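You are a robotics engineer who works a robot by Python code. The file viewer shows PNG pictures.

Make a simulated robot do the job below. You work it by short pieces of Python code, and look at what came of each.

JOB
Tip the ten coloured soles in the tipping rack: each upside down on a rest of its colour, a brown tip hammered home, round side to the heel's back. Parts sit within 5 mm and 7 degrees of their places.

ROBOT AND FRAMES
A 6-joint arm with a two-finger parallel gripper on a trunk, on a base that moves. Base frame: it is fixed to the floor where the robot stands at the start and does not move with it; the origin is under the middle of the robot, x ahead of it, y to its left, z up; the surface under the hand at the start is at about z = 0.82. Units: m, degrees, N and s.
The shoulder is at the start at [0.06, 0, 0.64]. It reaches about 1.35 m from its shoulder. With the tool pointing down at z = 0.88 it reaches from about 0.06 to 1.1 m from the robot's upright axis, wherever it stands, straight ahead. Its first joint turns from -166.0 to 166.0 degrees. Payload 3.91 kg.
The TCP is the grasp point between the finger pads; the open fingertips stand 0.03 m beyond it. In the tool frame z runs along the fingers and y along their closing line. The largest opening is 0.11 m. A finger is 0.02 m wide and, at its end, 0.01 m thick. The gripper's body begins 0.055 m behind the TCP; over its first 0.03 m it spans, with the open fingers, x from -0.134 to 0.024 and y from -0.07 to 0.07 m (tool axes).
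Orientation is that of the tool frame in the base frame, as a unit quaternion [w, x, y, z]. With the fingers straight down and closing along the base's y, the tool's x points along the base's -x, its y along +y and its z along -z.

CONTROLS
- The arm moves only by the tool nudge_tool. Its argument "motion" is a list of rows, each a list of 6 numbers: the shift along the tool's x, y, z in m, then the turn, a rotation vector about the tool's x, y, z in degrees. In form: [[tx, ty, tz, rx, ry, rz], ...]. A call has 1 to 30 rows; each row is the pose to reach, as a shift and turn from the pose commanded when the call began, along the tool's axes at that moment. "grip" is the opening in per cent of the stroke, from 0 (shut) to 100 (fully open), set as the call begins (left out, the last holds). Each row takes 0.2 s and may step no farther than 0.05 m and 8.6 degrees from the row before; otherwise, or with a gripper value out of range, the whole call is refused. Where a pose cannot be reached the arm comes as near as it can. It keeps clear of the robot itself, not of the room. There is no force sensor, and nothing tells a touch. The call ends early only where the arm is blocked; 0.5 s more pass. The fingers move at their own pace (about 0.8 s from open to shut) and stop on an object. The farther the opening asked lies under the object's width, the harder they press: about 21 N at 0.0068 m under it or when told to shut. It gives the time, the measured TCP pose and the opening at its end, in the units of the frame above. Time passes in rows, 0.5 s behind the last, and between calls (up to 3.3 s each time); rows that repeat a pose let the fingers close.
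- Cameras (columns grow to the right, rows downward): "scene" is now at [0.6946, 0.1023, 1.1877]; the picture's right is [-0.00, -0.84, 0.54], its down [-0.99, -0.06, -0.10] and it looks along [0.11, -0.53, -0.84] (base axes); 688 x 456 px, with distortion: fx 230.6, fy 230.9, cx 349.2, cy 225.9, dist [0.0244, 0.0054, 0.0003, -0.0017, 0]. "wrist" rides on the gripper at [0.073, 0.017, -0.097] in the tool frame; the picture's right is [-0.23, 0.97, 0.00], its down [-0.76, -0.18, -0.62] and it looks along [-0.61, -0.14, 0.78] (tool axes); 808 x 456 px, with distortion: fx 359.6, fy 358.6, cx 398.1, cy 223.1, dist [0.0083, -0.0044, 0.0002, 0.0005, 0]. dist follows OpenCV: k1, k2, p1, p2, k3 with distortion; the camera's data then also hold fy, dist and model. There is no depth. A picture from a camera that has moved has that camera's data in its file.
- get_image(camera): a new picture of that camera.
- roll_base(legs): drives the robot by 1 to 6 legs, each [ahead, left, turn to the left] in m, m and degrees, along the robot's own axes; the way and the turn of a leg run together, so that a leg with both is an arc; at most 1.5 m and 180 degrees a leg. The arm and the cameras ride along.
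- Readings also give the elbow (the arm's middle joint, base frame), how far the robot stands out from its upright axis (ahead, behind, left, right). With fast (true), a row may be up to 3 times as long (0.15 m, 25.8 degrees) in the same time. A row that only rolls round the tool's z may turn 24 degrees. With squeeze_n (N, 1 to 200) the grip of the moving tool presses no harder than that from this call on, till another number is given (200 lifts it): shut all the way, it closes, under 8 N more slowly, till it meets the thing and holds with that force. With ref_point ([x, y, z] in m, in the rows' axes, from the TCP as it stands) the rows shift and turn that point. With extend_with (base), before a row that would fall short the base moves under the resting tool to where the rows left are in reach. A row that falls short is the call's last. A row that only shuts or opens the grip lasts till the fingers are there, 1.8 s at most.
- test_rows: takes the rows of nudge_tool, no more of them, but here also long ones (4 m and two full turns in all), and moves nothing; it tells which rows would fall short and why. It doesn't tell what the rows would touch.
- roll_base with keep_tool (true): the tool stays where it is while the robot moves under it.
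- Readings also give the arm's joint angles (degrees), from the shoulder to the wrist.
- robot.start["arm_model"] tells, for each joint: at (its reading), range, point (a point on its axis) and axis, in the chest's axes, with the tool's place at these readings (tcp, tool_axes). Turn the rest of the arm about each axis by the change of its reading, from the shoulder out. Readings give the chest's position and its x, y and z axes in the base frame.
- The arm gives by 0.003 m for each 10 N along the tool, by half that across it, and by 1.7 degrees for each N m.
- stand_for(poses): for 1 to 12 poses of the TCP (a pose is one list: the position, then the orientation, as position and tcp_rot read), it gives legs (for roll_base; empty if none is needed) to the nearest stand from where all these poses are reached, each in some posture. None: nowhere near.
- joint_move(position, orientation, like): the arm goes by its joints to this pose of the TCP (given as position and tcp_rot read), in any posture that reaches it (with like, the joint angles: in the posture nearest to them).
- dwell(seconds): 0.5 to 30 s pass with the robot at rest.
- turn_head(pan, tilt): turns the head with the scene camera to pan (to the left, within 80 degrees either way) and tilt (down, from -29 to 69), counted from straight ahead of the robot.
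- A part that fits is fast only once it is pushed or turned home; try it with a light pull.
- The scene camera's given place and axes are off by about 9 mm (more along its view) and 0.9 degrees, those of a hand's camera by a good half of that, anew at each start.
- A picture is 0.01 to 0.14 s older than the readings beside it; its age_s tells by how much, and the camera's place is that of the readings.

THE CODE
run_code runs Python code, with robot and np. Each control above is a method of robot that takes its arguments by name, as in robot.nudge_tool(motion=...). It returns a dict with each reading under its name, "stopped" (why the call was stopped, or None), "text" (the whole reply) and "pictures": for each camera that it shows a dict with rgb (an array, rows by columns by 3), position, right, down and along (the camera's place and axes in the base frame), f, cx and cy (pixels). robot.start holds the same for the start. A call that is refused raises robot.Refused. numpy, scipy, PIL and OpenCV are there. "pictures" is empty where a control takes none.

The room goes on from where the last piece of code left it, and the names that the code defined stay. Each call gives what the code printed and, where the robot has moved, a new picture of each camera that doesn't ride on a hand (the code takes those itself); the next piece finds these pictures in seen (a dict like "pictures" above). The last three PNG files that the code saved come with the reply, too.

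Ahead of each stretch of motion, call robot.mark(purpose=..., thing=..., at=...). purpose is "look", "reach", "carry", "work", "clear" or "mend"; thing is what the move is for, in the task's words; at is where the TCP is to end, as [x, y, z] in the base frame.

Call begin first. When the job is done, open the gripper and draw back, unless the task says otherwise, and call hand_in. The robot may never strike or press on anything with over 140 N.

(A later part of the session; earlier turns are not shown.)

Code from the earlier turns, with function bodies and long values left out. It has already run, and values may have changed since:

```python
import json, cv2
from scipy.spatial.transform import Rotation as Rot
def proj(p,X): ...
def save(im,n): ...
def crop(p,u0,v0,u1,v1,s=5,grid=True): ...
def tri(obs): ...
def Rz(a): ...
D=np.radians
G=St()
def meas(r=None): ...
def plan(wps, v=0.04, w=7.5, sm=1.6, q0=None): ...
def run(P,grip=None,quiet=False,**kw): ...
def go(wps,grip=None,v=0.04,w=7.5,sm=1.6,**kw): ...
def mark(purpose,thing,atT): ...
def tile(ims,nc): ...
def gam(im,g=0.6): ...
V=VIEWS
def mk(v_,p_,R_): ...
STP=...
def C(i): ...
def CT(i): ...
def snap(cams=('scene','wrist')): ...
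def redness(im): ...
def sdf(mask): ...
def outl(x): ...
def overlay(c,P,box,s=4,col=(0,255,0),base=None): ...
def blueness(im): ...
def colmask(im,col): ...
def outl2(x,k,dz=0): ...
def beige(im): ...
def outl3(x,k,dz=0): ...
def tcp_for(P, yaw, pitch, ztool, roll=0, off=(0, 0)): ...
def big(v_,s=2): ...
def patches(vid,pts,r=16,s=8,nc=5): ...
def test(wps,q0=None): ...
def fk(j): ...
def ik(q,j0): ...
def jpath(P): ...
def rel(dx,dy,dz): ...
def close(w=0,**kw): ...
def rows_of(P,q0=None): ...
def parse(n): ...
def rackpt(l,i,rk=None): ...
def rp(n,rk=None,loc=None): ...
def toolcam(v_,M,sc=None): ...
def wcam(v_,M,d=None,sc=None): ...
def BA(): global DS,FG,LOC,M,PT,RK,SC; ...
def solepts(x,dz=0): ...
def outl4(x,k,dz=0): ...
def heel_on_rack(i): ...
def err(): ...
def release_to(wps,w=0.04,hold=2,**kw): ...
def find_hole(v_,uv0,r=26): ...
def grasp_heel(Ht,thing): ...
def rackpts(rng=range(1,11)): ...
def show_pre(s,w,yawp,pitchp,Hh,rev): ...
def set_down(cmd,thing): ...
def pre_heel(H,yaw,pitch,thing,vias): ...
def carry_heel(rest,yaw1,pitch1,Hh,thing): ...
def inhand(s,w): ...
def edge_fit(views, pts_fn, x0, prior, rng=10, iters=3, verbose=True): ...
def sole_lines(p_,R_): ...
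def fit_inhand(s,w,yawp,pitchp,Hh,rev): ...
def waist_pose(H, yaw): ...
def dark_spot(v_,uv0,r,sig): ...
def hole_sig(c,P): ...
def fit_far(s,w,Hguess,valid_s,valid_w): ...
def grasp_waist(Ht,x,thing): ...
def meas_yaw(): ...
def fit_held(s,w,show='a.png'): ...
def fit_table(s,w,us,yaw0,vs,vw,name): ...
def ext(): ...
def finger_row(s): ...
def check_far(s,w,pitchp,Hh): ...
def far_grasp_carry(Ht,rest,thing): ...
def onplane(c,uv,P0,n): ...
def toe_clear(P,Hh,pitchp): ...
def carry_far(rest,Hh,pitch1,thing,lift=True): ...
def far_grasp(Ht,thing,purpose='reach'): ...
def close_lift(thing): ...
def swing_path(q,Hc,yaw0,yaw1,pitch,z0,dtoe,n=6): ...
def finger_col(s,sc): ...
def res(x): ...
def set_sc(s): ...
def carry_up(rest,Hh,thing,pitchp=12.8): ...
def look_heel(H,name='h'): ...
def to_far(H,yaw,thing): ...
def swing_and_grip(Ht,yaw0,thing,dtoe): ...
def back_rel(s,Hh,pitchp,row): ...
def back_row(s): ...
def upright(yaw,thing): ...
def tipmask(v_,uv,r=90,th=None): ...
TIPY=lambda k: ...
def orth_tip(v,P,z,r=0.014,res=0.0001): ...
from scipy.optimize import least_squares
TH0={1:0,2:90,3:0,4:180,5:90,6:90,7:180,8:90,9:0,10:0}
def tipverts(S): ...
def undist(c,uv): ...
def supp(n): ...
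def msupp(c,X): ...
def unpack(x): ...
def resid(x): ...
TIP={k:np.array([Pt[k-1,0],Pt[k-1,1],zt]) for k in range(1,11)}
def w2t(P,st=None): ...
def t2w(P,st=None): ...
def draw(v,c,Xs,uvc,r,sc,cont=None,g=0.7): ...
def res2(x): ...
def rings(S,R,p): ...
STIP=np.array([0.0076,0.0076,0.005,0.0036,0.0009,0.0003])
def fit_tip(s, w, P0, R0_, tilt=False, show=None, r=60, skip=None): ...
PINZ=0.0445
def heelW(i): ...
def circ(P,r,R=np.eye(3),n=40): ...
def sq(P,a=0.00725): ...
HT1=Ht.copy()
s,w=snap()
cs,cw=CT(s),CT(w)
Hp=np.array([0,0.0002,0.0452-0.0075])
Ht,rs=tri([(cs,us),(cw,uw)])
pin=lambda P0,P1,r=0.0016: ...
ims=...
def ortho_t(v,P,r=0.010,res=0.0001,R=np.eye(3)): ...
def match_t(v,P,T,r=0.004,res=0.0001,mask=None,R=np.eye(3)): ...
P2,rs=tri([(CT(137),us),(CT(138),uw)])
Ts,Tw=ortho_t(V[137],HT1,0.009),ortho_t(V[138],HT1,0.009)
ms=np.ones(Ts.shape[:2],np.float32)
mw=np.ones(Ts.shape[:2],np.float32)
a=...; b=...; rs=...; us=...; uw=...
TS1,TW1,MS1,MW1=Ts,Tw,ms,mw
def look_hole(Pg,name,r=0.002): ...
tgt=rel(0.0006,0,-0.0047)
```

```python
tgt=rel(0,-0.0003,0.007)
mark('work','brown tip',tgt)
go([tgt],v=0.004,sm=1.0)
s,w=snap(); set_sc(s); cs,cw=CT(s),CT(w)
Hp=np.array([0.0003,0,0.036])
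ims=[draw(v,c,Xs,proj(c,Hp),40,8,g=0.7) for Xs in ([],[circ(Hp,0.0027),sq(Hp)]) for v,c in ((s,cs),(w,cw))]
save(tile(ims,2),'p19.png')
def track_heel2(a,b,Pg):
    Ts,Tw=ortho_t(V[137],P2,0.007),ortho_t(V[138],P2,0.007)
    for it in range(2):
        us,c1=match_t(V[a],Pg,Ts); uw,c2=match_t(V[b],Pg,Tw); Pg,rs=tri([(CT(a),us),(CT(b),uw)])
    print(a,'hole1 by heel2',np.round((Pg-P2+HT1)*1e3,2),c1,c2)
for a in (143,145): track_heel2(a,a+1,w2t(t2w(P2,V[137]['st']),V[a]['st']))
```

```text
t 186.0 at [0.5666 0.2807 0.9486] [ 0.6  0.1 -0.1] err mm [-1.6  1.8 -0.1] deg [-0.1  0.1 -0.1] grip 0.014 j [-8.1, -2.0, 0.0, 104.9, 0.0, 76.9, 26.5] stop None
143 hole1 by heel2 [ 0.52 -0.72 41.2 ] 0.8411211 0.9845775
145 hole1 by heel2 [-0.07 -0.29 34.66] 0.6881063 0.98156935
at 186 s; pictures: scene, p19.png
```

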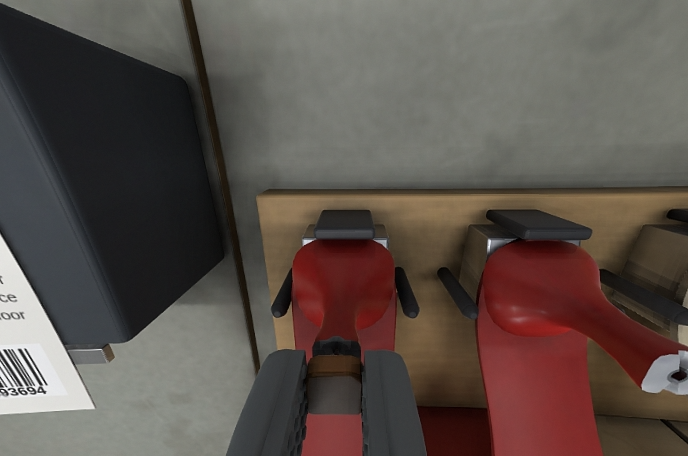

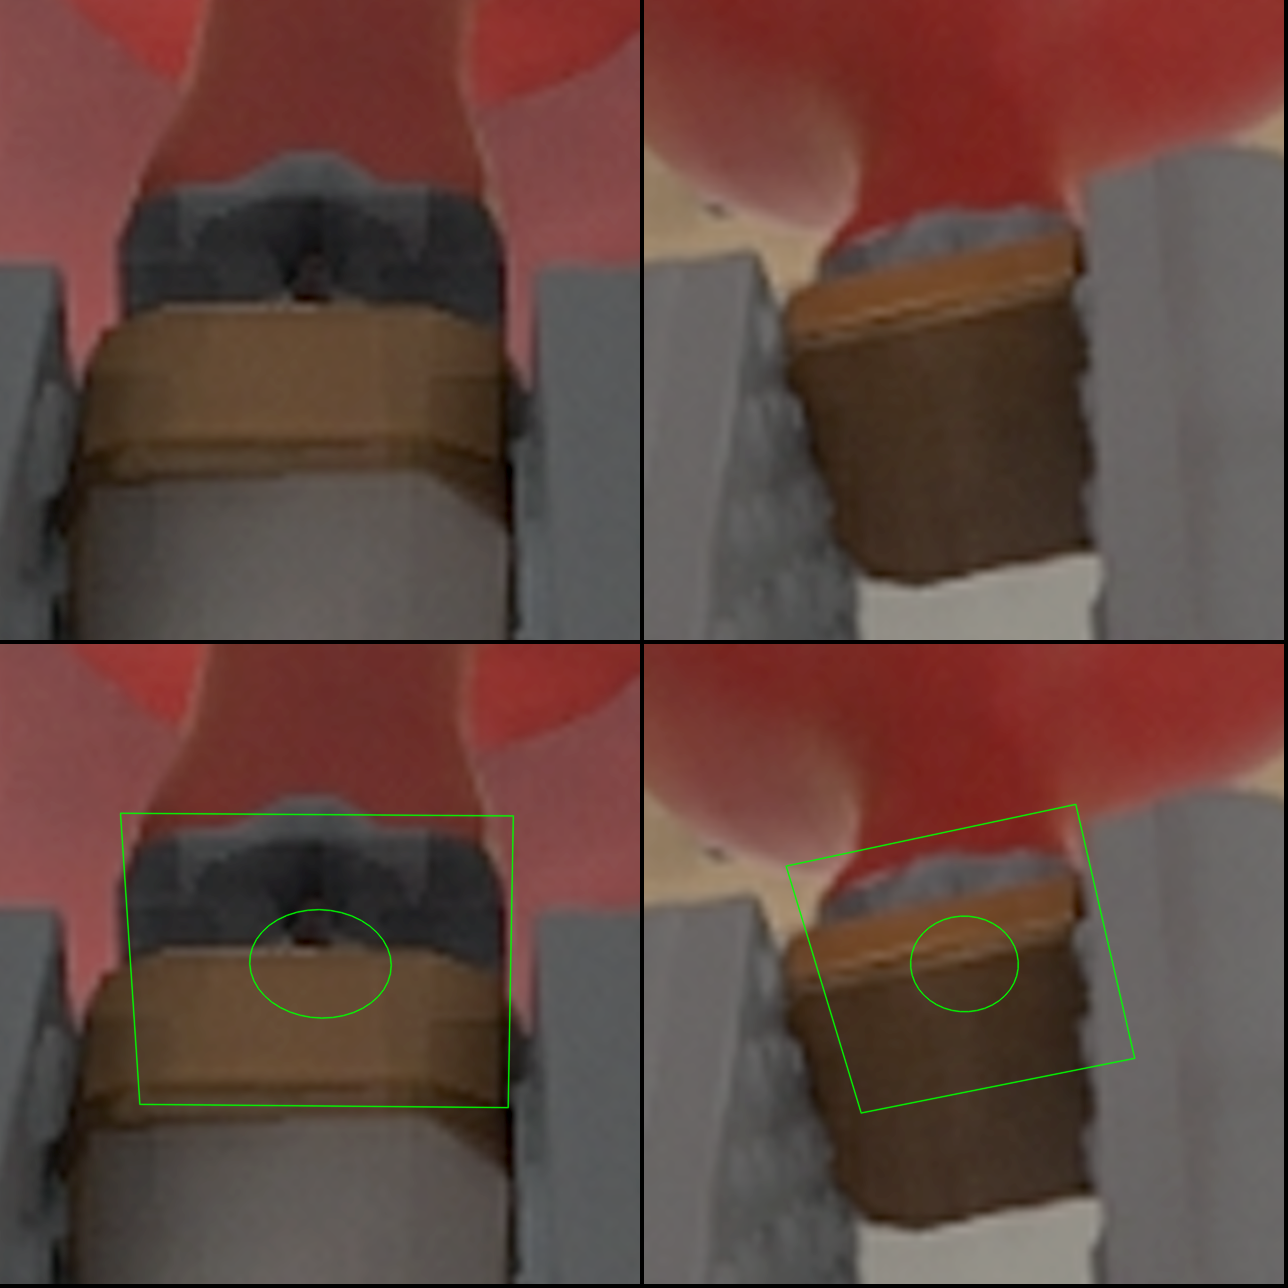

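```python
tgt=rel(0,0,0.003)
go([tgt],v=0.004,sm=1.0)
s,w=snap(); set_sc(s); cs,cw=CT(s),CT(w)
Hp=np.array([0.0,0,0.033])
ims=[draw(v,c,Xs,proj(c,Hp),40,8,g=0.7) for Xs in ([],[circ(Hp,0.0027),sq(Hp)]) for v,c in ((s,cs),(w,cw))]
save(tile(ims,2),'p20.png')
track_heel2(s['id'],w['id'],w2t(t2w(P2,V[137]['st']),s['st']))
```

```text
t 186.6 at [0.5664 0.2804 0.9468] [ 0.6  0.1 -0.1] err mm [-1.8  1.6  1.1] deg [-0.1  0.1 -0.1] grip 0.014 j [-8.1, -2.0, 0.0, 105.2, 0.0, 76.6, 26.5] stop None
147 hole1 by heel2 [-0.19  0.12 32.33] 0.46439222 0.9673635
at 187 s; pictures: scene, p20.png
```

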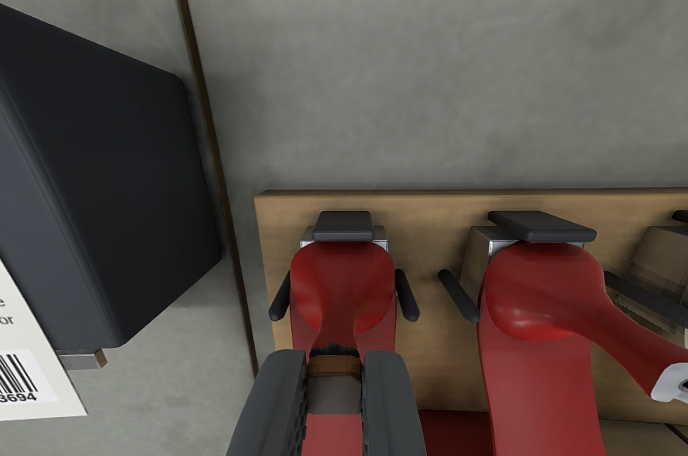

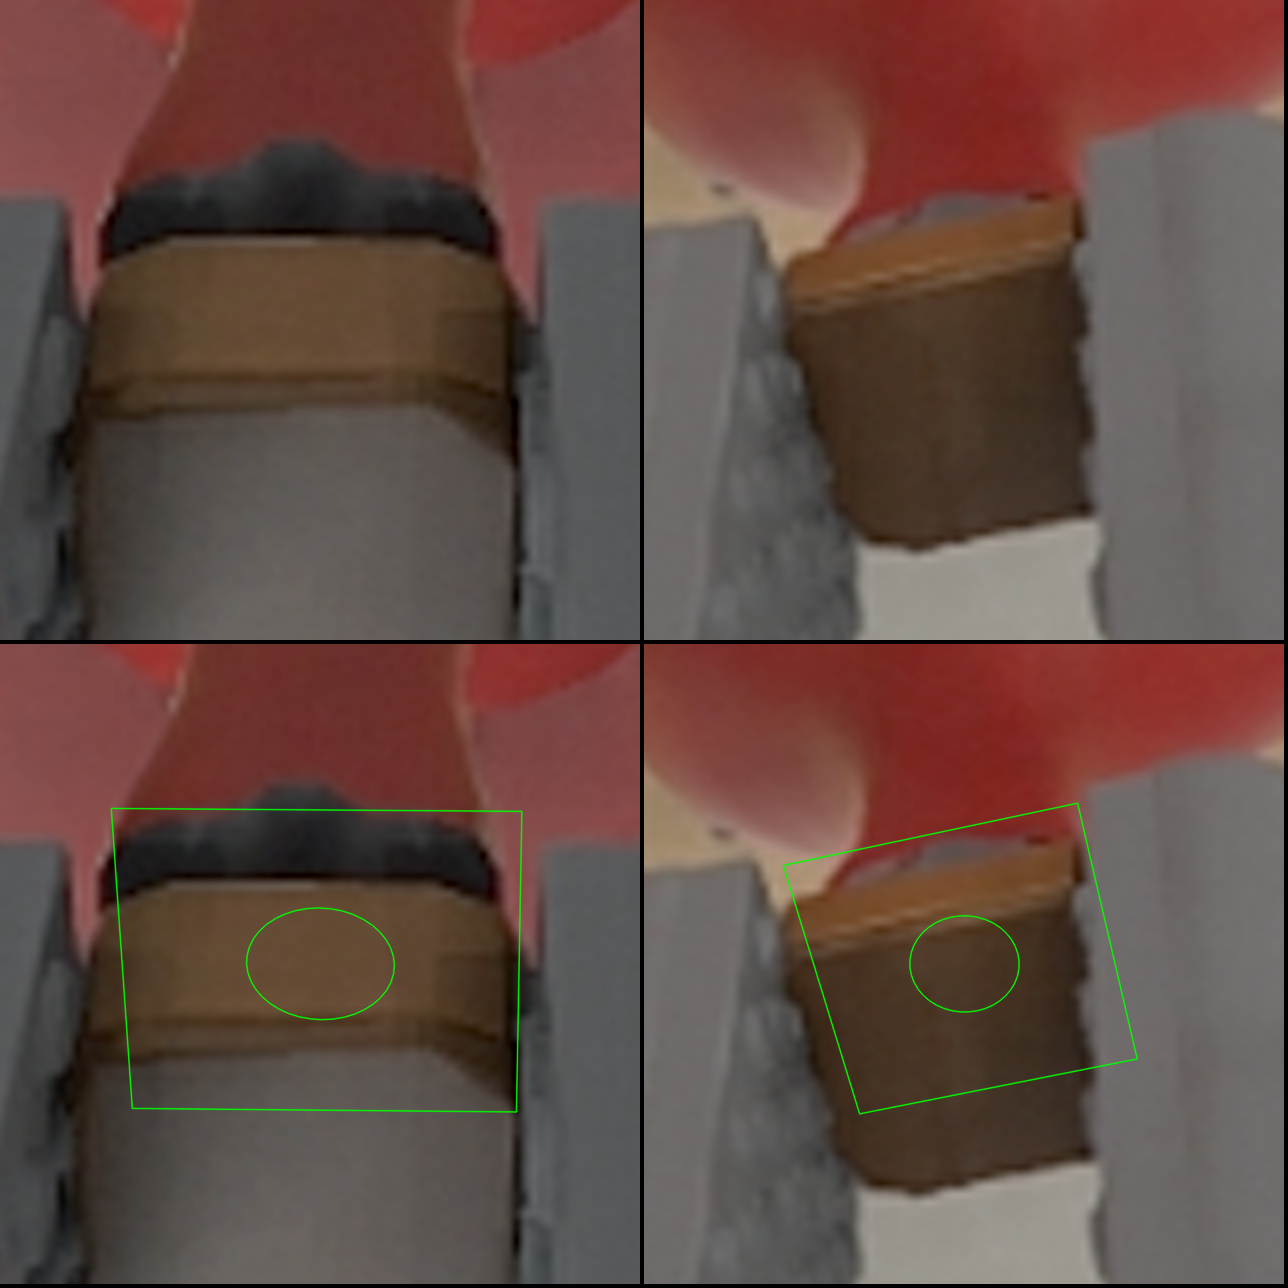

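```python
q=G.q.copy(); up=q.copy(); up[2]+=0.025
mark('clear','brown tip',up)
release_to([up],w=0.026,hold=2,v=0.02,sm=1.0)
s,w=snap(); set_sc(s); tp,tR=meas()
x,R,md,co=fit_tip(s,w,np.array([0,0,0.05]),tR.T@Rz(D(0.6)),tilt=False,show='p21.png'); print(s['id'],x,md)
track_heel2(s['id'],w['id'],w2t(t2w(P2,V[137]['st']),s['st']))
save(tile([gam(crop(s,290,260,390,360,7),0.7),gam(crop(w,355,105,440,190,8.2),0.7)],2),'p22.png')
```

```text
t 188.3 at [0.5667 0.2803 0.972 ] [ 0.6  0.1 -0.1] err mm [-1.5  1.5  1.3] deg [-0.1  0.1 -0.1] grip 0.0259 j [-8.0, -2.3, 0.0, 102.8, 0.0, 79.2, 26.4] stop None
149 [0.0072 0.0022 0.0383 3.4066] 32.110488571840826
149 hole1 by heel2 [ 0.08  0.12 57.31] 0.9833518 0.98721087
at 188 s; pictures: scene, p21.png, p22.png
```

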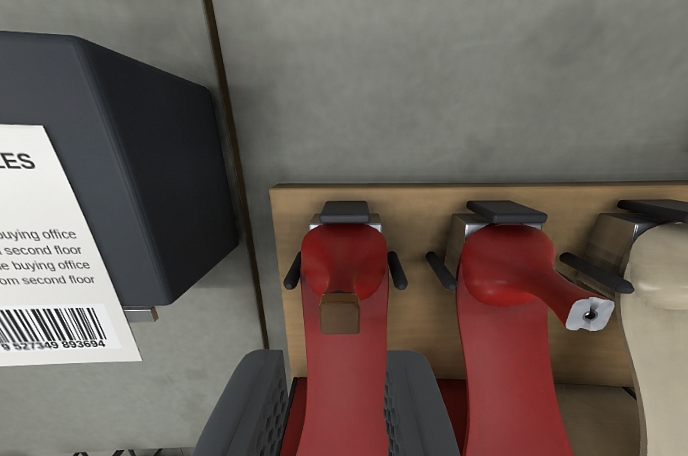

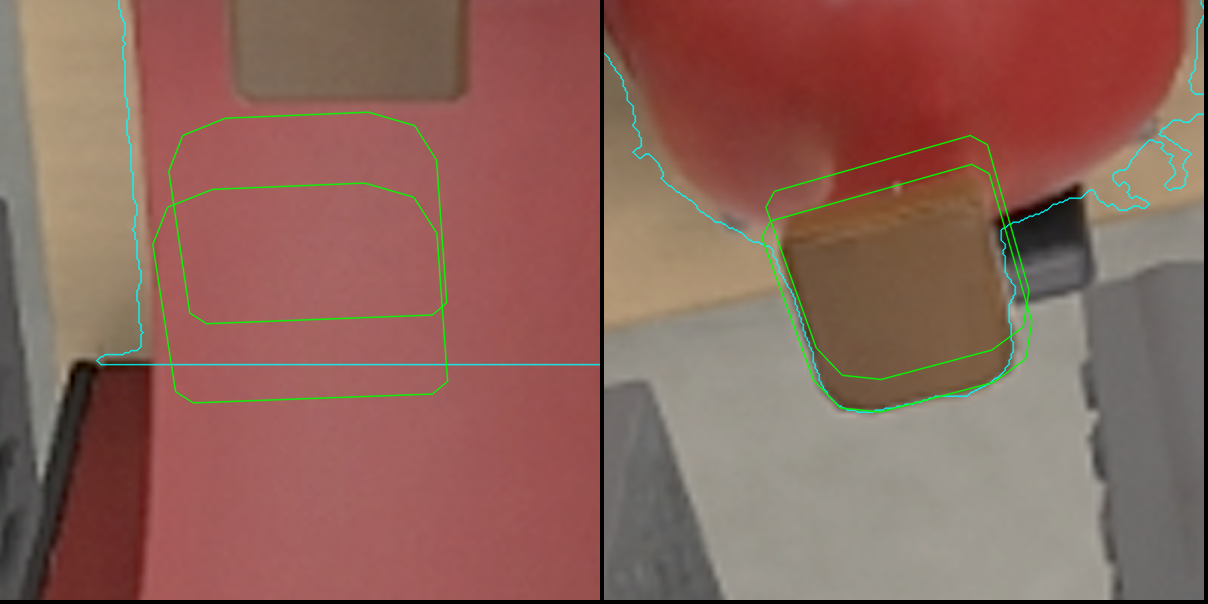

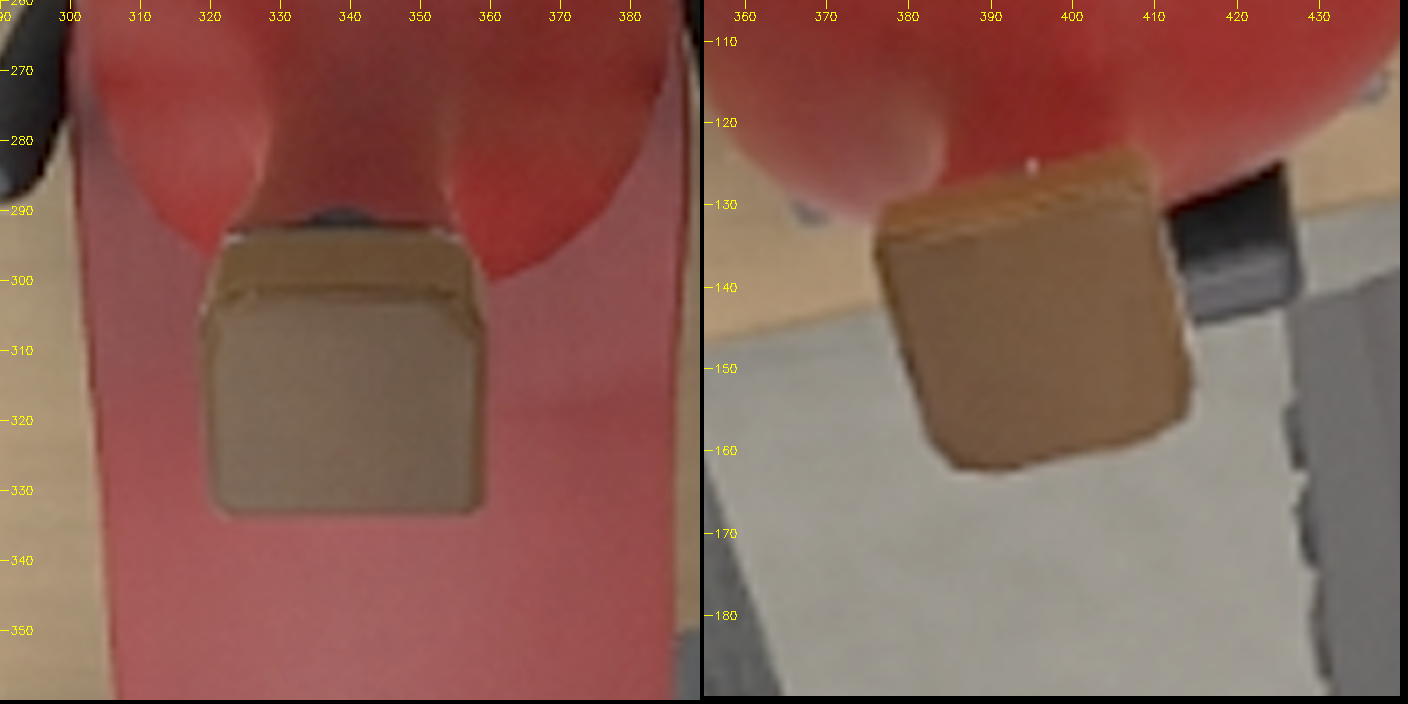

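```python
from scipy.spatial import ConvexHull
def labim(v,sig=0.6):
    if ('lab',sig) not in v: v['lab',sig]=cv2.GaussianBlur(cv2.cvtColor(v['rgb'].astype(np.float32)/255,cv2.COLOR_RGB2Lab),(0,0),sig)
    return v['lab',sig]
def samp(im,uv):
    uv=np.asarray(uv,np.float32); return cv2.remap(im,uv[...,0],uv[...,1],cv2.INTER_CUBIC,borderMode=cv2.BORDER_REPLICATE)
def sil_pts(c,Xl,R,p,step=1.2):
    uv=proj(c,Xl@R.T+p); h=ConvexHull(uv).vertices; Pl=[];N=[]
    for a,b in zip(h,np.roll(h,-1)):
        d=uv[b]-uv[a]; L=np.linalg.norm(d); n=max(1,int(L/step))
        for t in (np.arange(n)+0.5)/n: Pl.append(Xl[a]+(Xl[b]-Xl[a])*t); N.append([d[1]/L,-d[0]/L])
    return np.array(Pl),np.array(N)
def efit(vcs,Xl,p0,R0_,dof=4,rads=(4,3,2,1.5,1.5),keep=None,wl=(0.7,1,1)):
    x=np.r_[p0,np.zeros(dof-3)]
    def Rof(x): return R0_@Rot.from_rotvec([x[4],x[5],x[3]] if dof==6 else [0,0,x[3] if dof>3 else 0],degrees=True).as_matrix()
    for rad in rads:
        ob=[]
        for v,c in vcs:
            Pl,N=sil_pts(c,Xl,Rof(x),x[:3]); uv=proj(c,Pl@Rof(x).T+x[:3]); t=np.arange(-rad-0.5,rad+0.51,0.1)
            pr=samp(labim(v),uv[:,None]+t[None,:,None]*N[:,None])*np.array(wl); g=np.linalg.norm(pr[:,10:]-pr[:,:-10],axis=2); tt=t[5:-5]
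            j=np.argmax(g*np.exp(-0.5*(tt/(rad*1.2))**2),1); gm=g[np.arange(len(j)),j]; ok=(gm>2)&(j>0)&(j<len(tt)-1)
            if keep is not None: ok&=keep(v,Pl)
            ob.append((c,Pl[ok],N[ok],(uv+tt[j][:,None]*N)[ok],np.sqrt(np.clip(gm[ok]/8,0.1,1))))
        def rs(x): return np.concatenate([((proj(c,Pl@Rof(x).T+x[:3])-u)*N).sum(1)*w_ for c,Pl,N,u,w_ in ob])
        f=least_squares(rs,x,x_scale=[1e-3]*3+[3]*(dof-3),loss='cauchy',f_scale=0.5); x=f.x
    return x,Rof(x),np.median(np.abs(f.fun)),ob
def show_fit(vcs,x,R,name,r=40,sc=8,extra=[]):
    save(tile([draw(v,c,rings(STIP,R,x[:3])[1:]+extra,proj(c,x[:3]),r,sc) for v,c in vcs],2),name)
vcs=[(s,CT(s)),(w,CT(w))]
x,R,md,ob=efit(vcs,tipverts(STIP),np.array([0,0,0.051]),tR.T@Rz(D(0.6))); print(x,md)
show_fit(vcs,x,R,'p23.png',extra=[sq(np.array([0.0001,0.0001,0.0573]))])
# same fit on the tip while it stood in the strip
for a,z in ((131,0.056),(133,0.025)):
    vc=[(V[a],CT(a)),(V[a+1],CT(a+1))]; xx,RR,md,ob=efit(vc,tipverts(STIP),np.array([0,-0.0029 if a==131 else 0,z]),STP[V[a]['st']][1].T@Rz(D(0.6))); print(a,xx,md)
show_fit(vc,xx,RR,'p24.png')
```

```text
[-0.0002  0.0004  0.0518  0.4638] 0.18365652101818525
131 [ 0.0001 -0.0029  0.0561  0.2378] 0.19707507092314167
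133 [-0.0002  0.0005  0.0247 -0.1506] 0.19152803381964598
at 188 s; pictures: p23.png, p24.png
```

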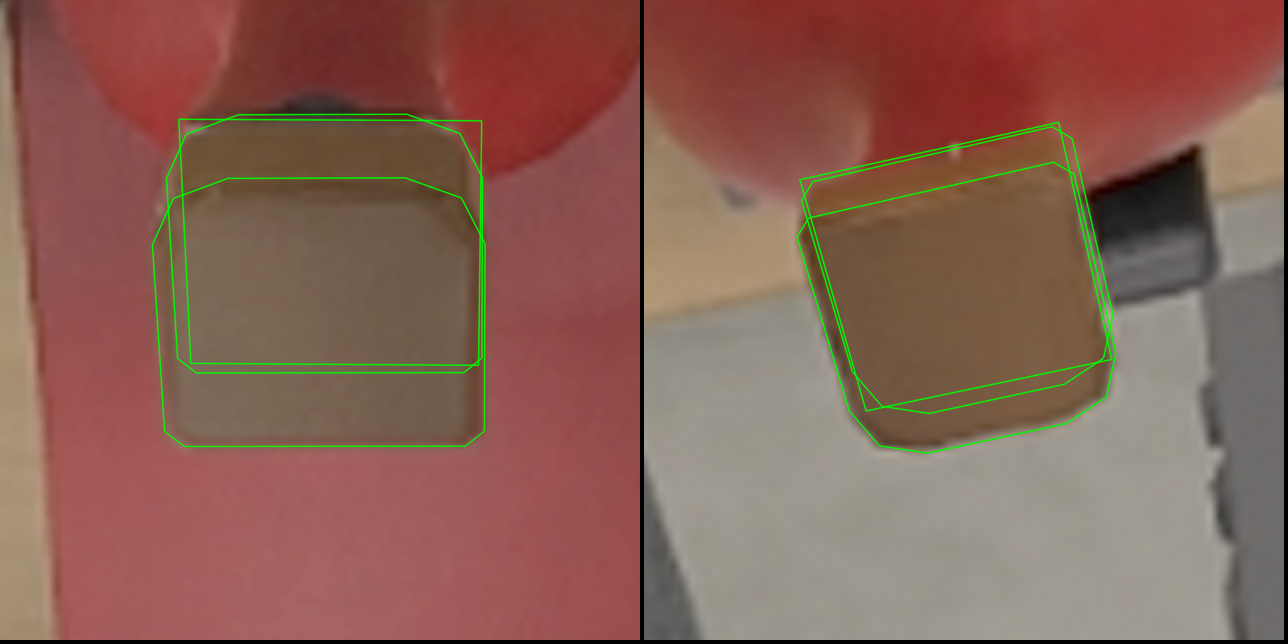

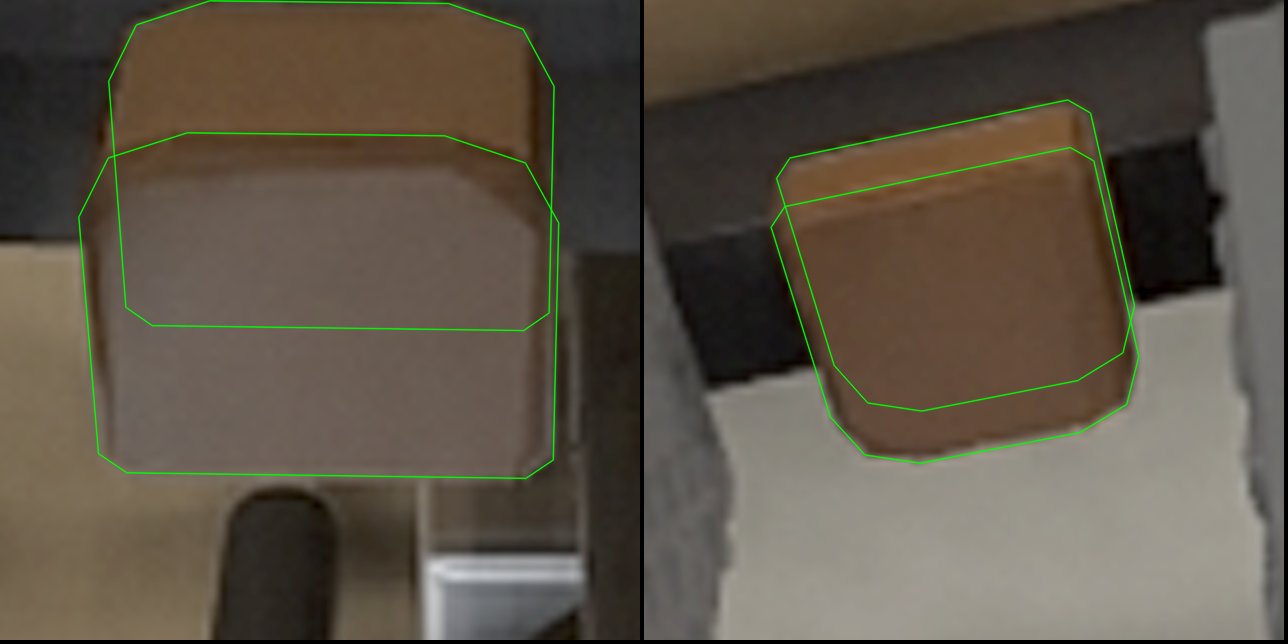

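```python
save(tile([V[i]['rgb'] for i in (0,2,49,55)],2),'m1.png')
save(tile([V[i]['rgb'] for i in (50,92,61,91)],2),'m2.png')
for i in (0,1,2,3): print(i,V[i]['rgb'].shape,np.round(C(i)['position'],3),np.round(C(i)['along'],2))
print(robot.start['text'] if 'text' in robot.start else robot.start.keys())
```

```text
0 (456, 688, 3) [0.62  0.309 1.179] [ 0.28 -0.46 -0.84]
1 (456, 808, 3) [0.422 0.327 1.234] [ 0.61  0.06 -0.79]
2 (456, 688, 3) [0.563 0.289 1.181] [-0.23 -0.58 -0.78]
3 (456, 688, 3) [0.551 0.348 1.159] [-0.33 -0.09 -0.94]
time_s: 0.0
position: [0.5731, 0.1544, 1.1418]
tcp_rot: [0.0, 0.0, 1.0, 0.001]
grip_width: 0.1102
joint angles: [-16.9, -4.9, 0.0, 87.8, 0.0, 97.0, 16.9]
elbow: [0.0545, -0.0018, 1.2358]
robot x, y, heading: [0.0026, 0.0002, -0.2]
stands out: [0.709, 0.305, 0.305, 0.305]
chest position: [0.0622, 0.0002, 0.639]
chest axes: [[1.0, 0.0, -0.0025], [0.0, 1.0, -0.0005], [0.0025, 0.0005, 1.0]]
head pan, tilt: [-32.6, -6.5]
at 188 s; pictures: m1.png, m2.png
```

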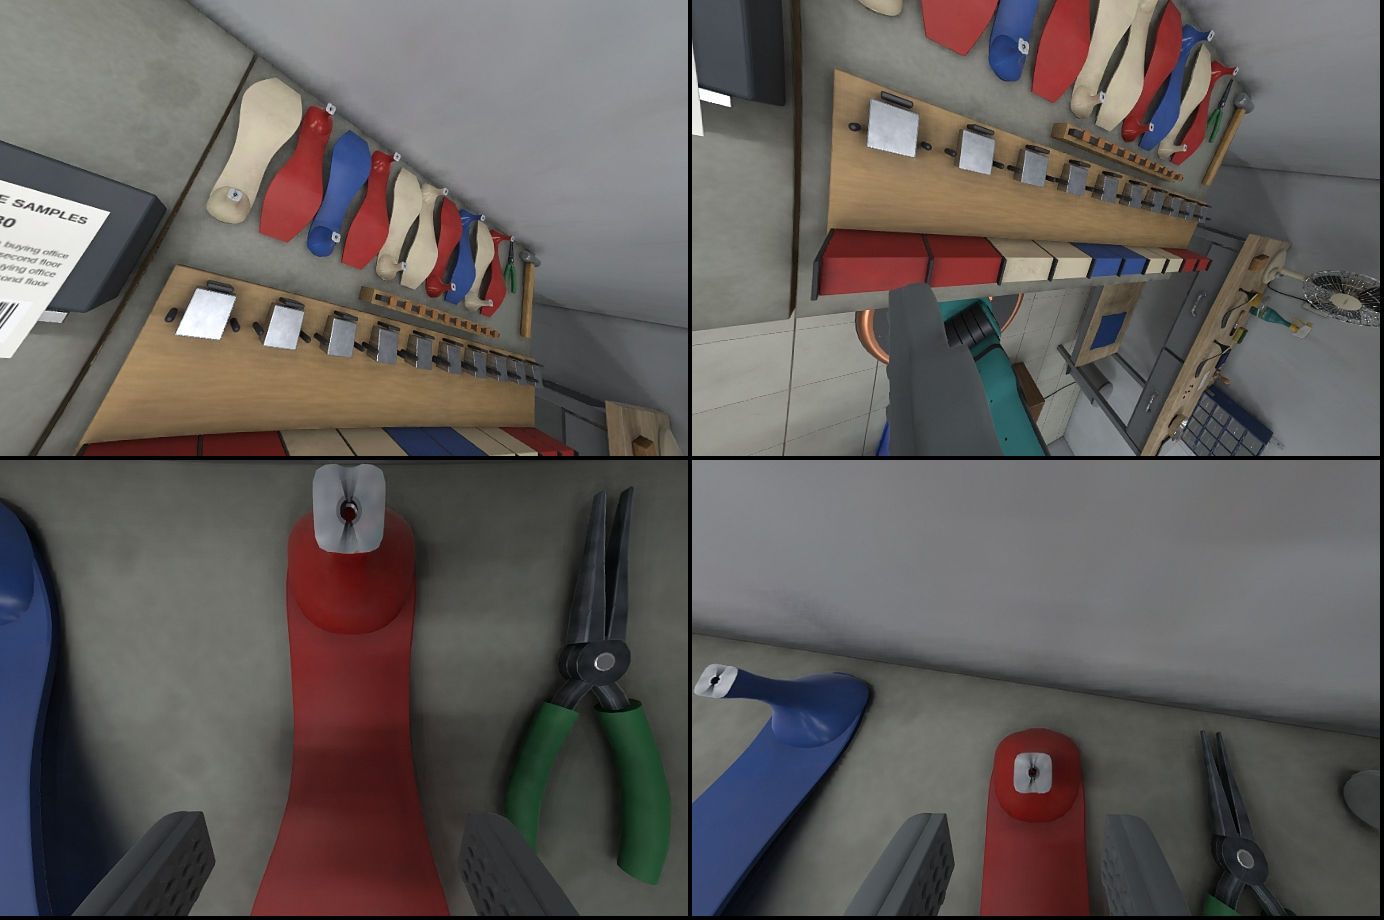

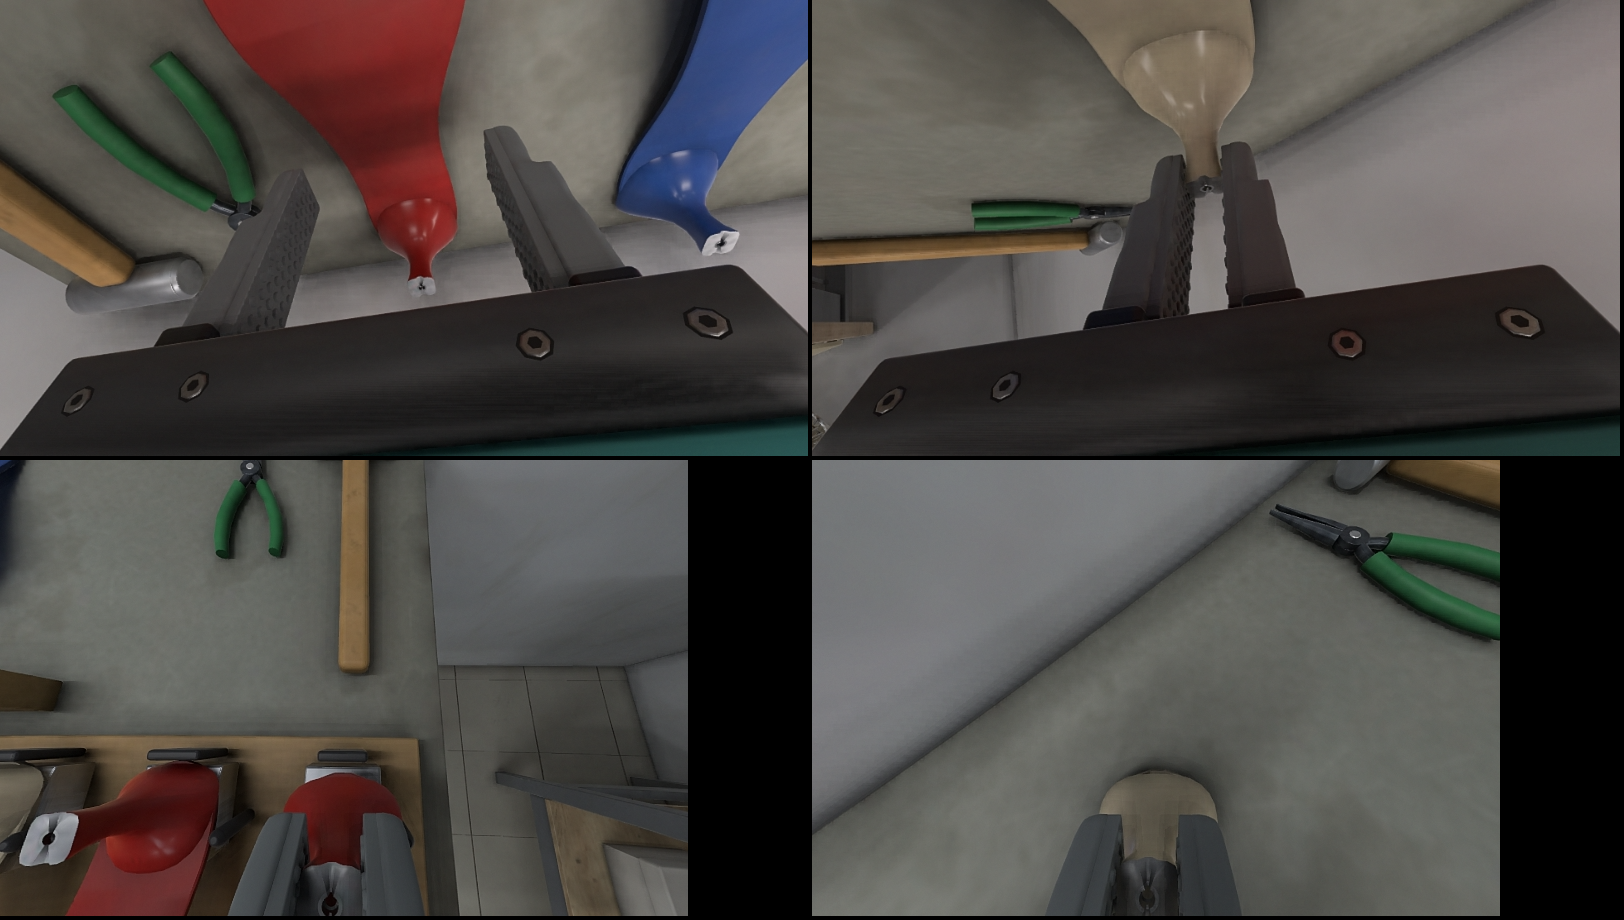

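```python
STIP=np.array([0.00735,0.00735,0.005,0.0034,0.0008,0.0003])
for k in TIP: TIP[k]=np.array([0.6327+0.0004*(k-1),0.0281-0.0361*(k-1),0.8806])
def look_tip(k,name,P0=None,dof=4,th=None):
    s,w=snap(); set_sc(s); tp,tR=meas(); vcs=[(s,CT(s)),(w,CT(w))]
    R0_=tR.T@Rz(D((TH0[k] if th is None else th)+0.6)); P0=w2t(TIP[k]) if P0 is None else P0
    xm,Rm,mdm,co=fit_tip(s,w,P0,R0_)
    x,R,md,ob=efit(vcs,tipverts(STIP),xm[:3],Rm,dof=dof,rads=(2.5,2,1.5,1.5))
    print(s['id'],'mask',np.round(xm[:3]*1e3,2),round(xm[3],1),round(mdm,2),'edge',np.round(x[:3]*1e3,2),np.round(x[3:],1),round(md,2),'world',t2w(x[:3]))
    show_fit(vcs,x,R,name,r=45,sc=7); return x,R
def pre_tip(k,yaw): return np.r_[TIP[k][:2],TIP[k][2]+0.044,yaw+0.6,0,0]
pre=pre_tip(2,90); mark('reach','brown tip',np.r_[pre[:2],0.905])
go([[0.625,0.05,0.965,72,0,0],np.r_[pre[:2],pre[2]+0.012,pre[3:]],np.r_[pre,0.015]],w=8)
x,R=look_tip(2,'q1.png'); save(tile([V[-2]['rgb'],V[-1]['rgb']],2),'q2.png')
```

```text
t 192.2 at [ 0.6336 -0.0079  0.9231] [90.4 -0.1  0.1] err mm [ 0.5  0.1 -1.5] deg [-0.2 -0.1  0.1] grip 0.0259 j [21.8, -1.2, 0.0, 106.7, 0.0, 74.4, -93.3] stop None
151 mask [ 0.04 -1.15 42.13] 5.6 2.44 edge [ 0.27 -1.2  42.95] [-5.] 0.18 world [ 0.6347 -0.0082  0.8801]
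at 192 s; pictures: scene, q1.png, q2.png
```

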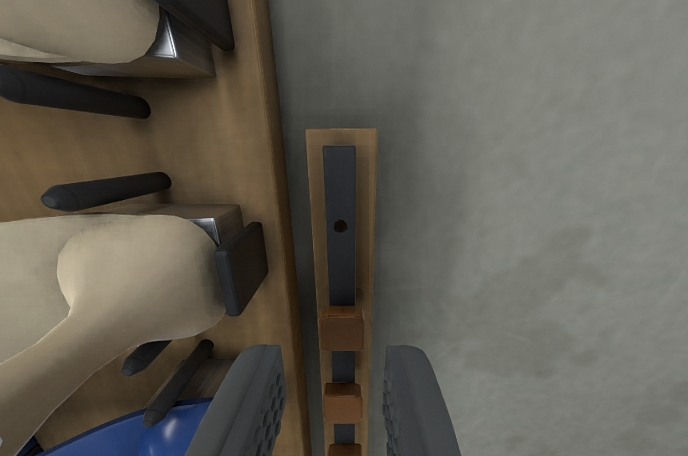

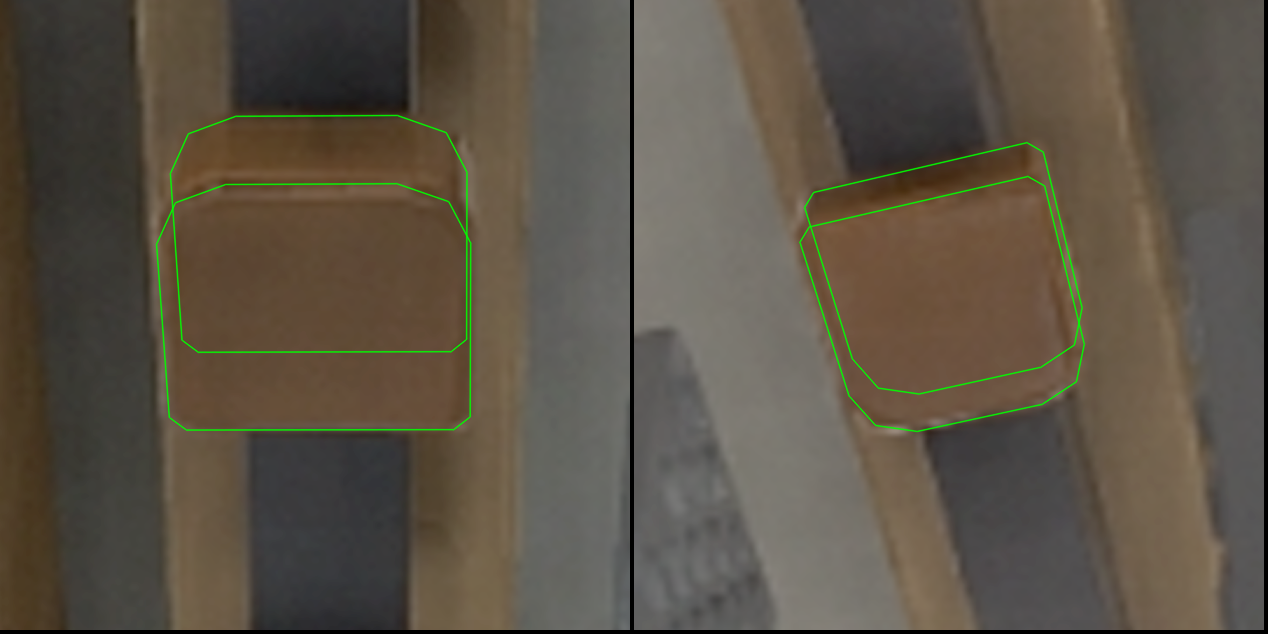

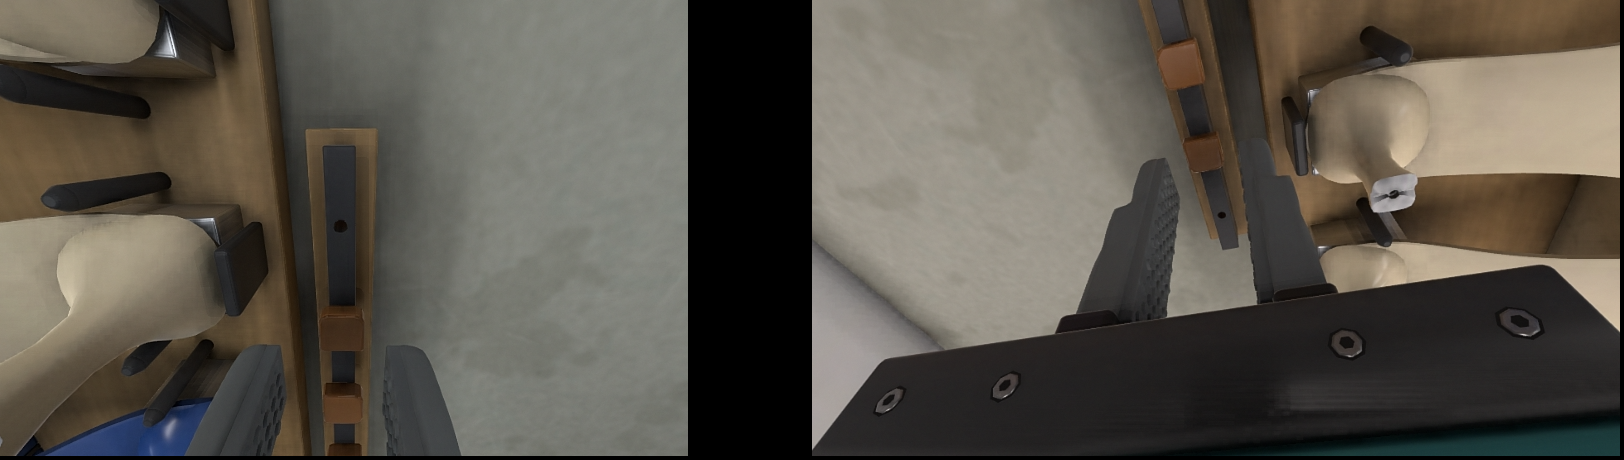

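```python
print(G.last['head pan, tilt'])
for a in (131,149,151):
    c=CT(a); print(a,c['position'],c['along'],c['right'],proj(c,np.array([[-.01,0.013,.03],[-.01,-0.013,.03]])))
ims=[]
for a in (131,149,151):
    v=V[a];c=CT(a); g=0.013
    Xs=[np.array([[-.01,sg*g,.03],[.01,sg*g,.03],[.01,sg*(g+.01),.03],[-.01,sg*(g+.01),.03]]) for sg in (1,-1)]
    ims.append(draw(v,c,Xs,proj(c,np.array([0,0,.03])),90,3))
save(tile(ims,3),'q3.png')
```

```text
[0.0, 20.1]
131 [-0.0612 -0.0048 -0.0172] [0.3385 0.0169 0.9408] [ 0.0041 -0.9999  0.0164] [[286.104  346.6845]
 [383.8375 347.3835]]
149 [-0.0612 -0.0048 -0.0172] [0.3385 0.0169 0.9408] [ 0.0041 -0.9999  0.0164] [[286.0882 346.6966]
 [383.8264 347.3955]]
151 [-0.0595 -0.0051 -0.0172] [0.3385 0.0169 0.9408] [ 0.0041 -0.9999  0.0164] [[284.1353 341.6268]
 [382.73   342.2912]]
at 192 s; pictures: q3.png
```

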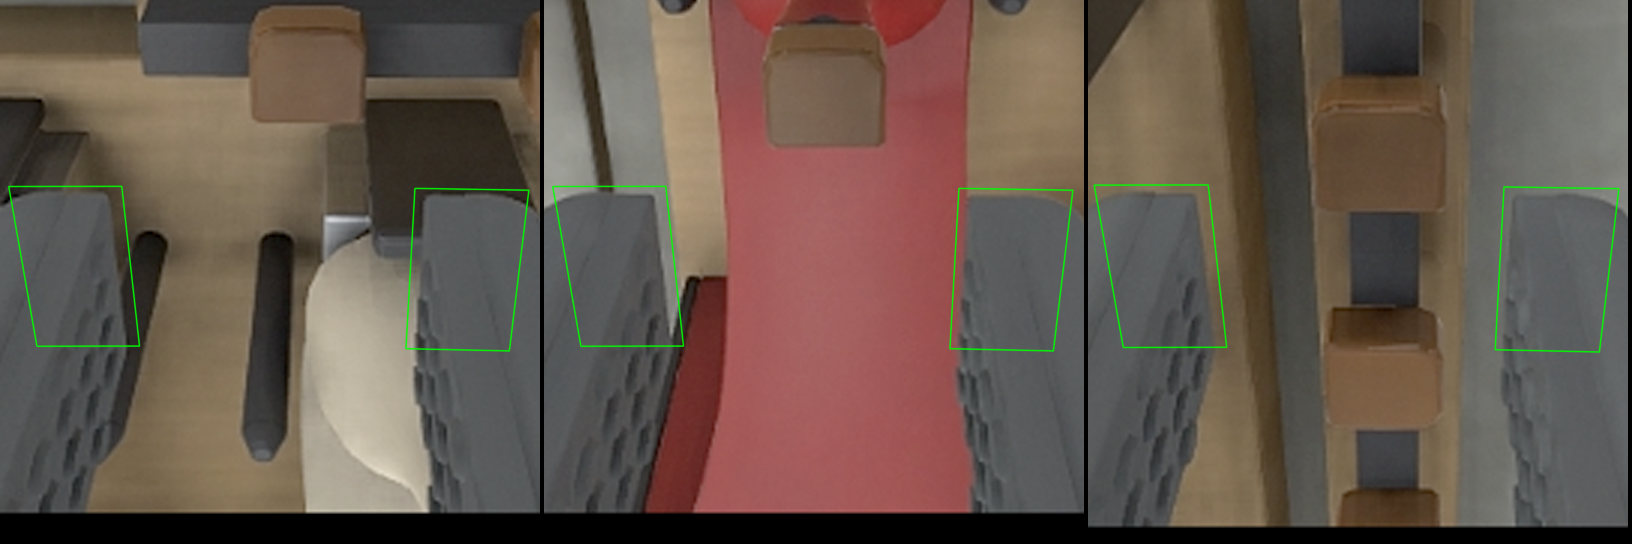

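```python
HW={1:np.array([0.5666,0.2800,0.9150])}
HW[2]=t2w(P2,V[137]['st']); print(HW[2],heelW(2))
def grasp_tip(k,x,ztop,name):
    tgt=rel(x[0],x[1]-0.0002,x[2]-ztop); mid=tgt.copy(); mid[2]+=0.006
    go([mid,tgt],v=0.015,sm=1.0)
    s,w=snap(); set_sc(s); tp,tR=meas(); vcs=[(s,CT(s)),(w,CT(w))]
    x,R,md,ob=efit(vcs,tipverts(STIP),np.array([0,0.0002,ztop]),tR.T@Rz(D(TH0[k]+0.6)),rads=(5,4,3,2,1.5,1.5))
    print(s['id'],'before closing',np.round(x[:3]*1e3,2),np.round(x[3:],1),round(md,2)); show_fit(vcs,x,R,name,r=50,sc=6)
    assert abs(x[1])<0.0013 and abs(x[0])<0.002 and abs(x[2]-ztop)<0.0015
    close(); assert 0.0125<G.last['grip_width']<0.0155
    return x,R
def carry_tip(i,yaw,H,gap=0.006):
    q=G.q.copy(); zt_=H[2]+PINZ+gap; y1=yaw+0.6
    mark('carry','brown tip',np.r_[H[:2],H[2]+0.032])
    f=0.12
    wps=[np.r_[q[:2],q[2]+0.017,q[3:],0.014],
         np.r_[q[0],q[1]+f*(H[1]-q[1]),zt_+0.012,q[3]+0.25*(y1-q[3]),0,0],
         np.r_[H[:2],zt_+0.012,y1,0,0],np.r_[H[:2],zt_,y1,0,0,0.01]]
    P=plan(wps,w=8,sm=1.3); run(P)
xg,Rg=grasp_tip(2,x,0.0242,'q4.png')
carry_tip(2,0,np.r_[HW[2][0]+0.001,HW[2][1]-0.0005,0.915])
s,w=snap(); set_sc(s); print(s['id'])
Pg=w2t(HW[2])
for it in range(2):
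    us,c1=match_t(s,Pg,TS1,0.004,mask=MS1); uw,c2=match_t(w,Pg,TW1,0.004,mask=MW1); Pg,rs=tri([(CT(s),us),(CT(w),uw)])
print('hole',np.round(Pg*1e3,2),rs,c1,c2)
pe=np.array([xg[0],0.0003,xg[2]+0.0197])
ims=[draw(v,CT(v),Xs,proj(CT(v),Pg)+[0,8],32,10,g=0.7) for Xs in ([],[circ(Pg,0.0027),circ(Pg,0.0017),sq(Pg),np.array([pe,pe-[0,0,0.01]])]) for v in (s,w)]
save(tile(ims,2),'q5.png')
```

```text
[0.5669 0.1859 0.9152] [0.5678 0.1869 0.9157]
t 193.2 at [ 0.6334 -0.0082  0.9058] [90.4 -0.1  0.1] err mm [-1.1  0.  -0. ] deg [-0.2 -0.1  0.1] grip 0.0259 j [21.7, -0.7, 0.0, 108.2, 0.0, 72.5, -93.3] stop None
153 before closing [ 0.45 -0.21 24.36] [0.5] 0.27
t 193.9 at [ 0.6335 -0.0079  0.9061] [90.4 -0.1  0.2] err mm [-1.   0.4  0.3] deg [-0.2 -0.1  0.2] grip 0.0141 j [21.7, -0.7, 0.0, 108.1, 0.0, 72.6, -93.2] stop None
t 198.2 at [0.5662 0.1862 0.9664] [ 0.5 -0.1  0.2] err mm [-1.7  0.8  0.9] deg [-0.1 -0.1  0.2] grip 0.0141 j [1.0, -5.6, 0.0, 106.8, 0.2, 78.6, 17.5] stop None
155
hole [ 0.47 -0.05 51.16] [array([-0., -0.]), array([0., 0.])] 0.9515951 0.9697214
at 198 s; pictures: scene, q4.png, q5.png
```

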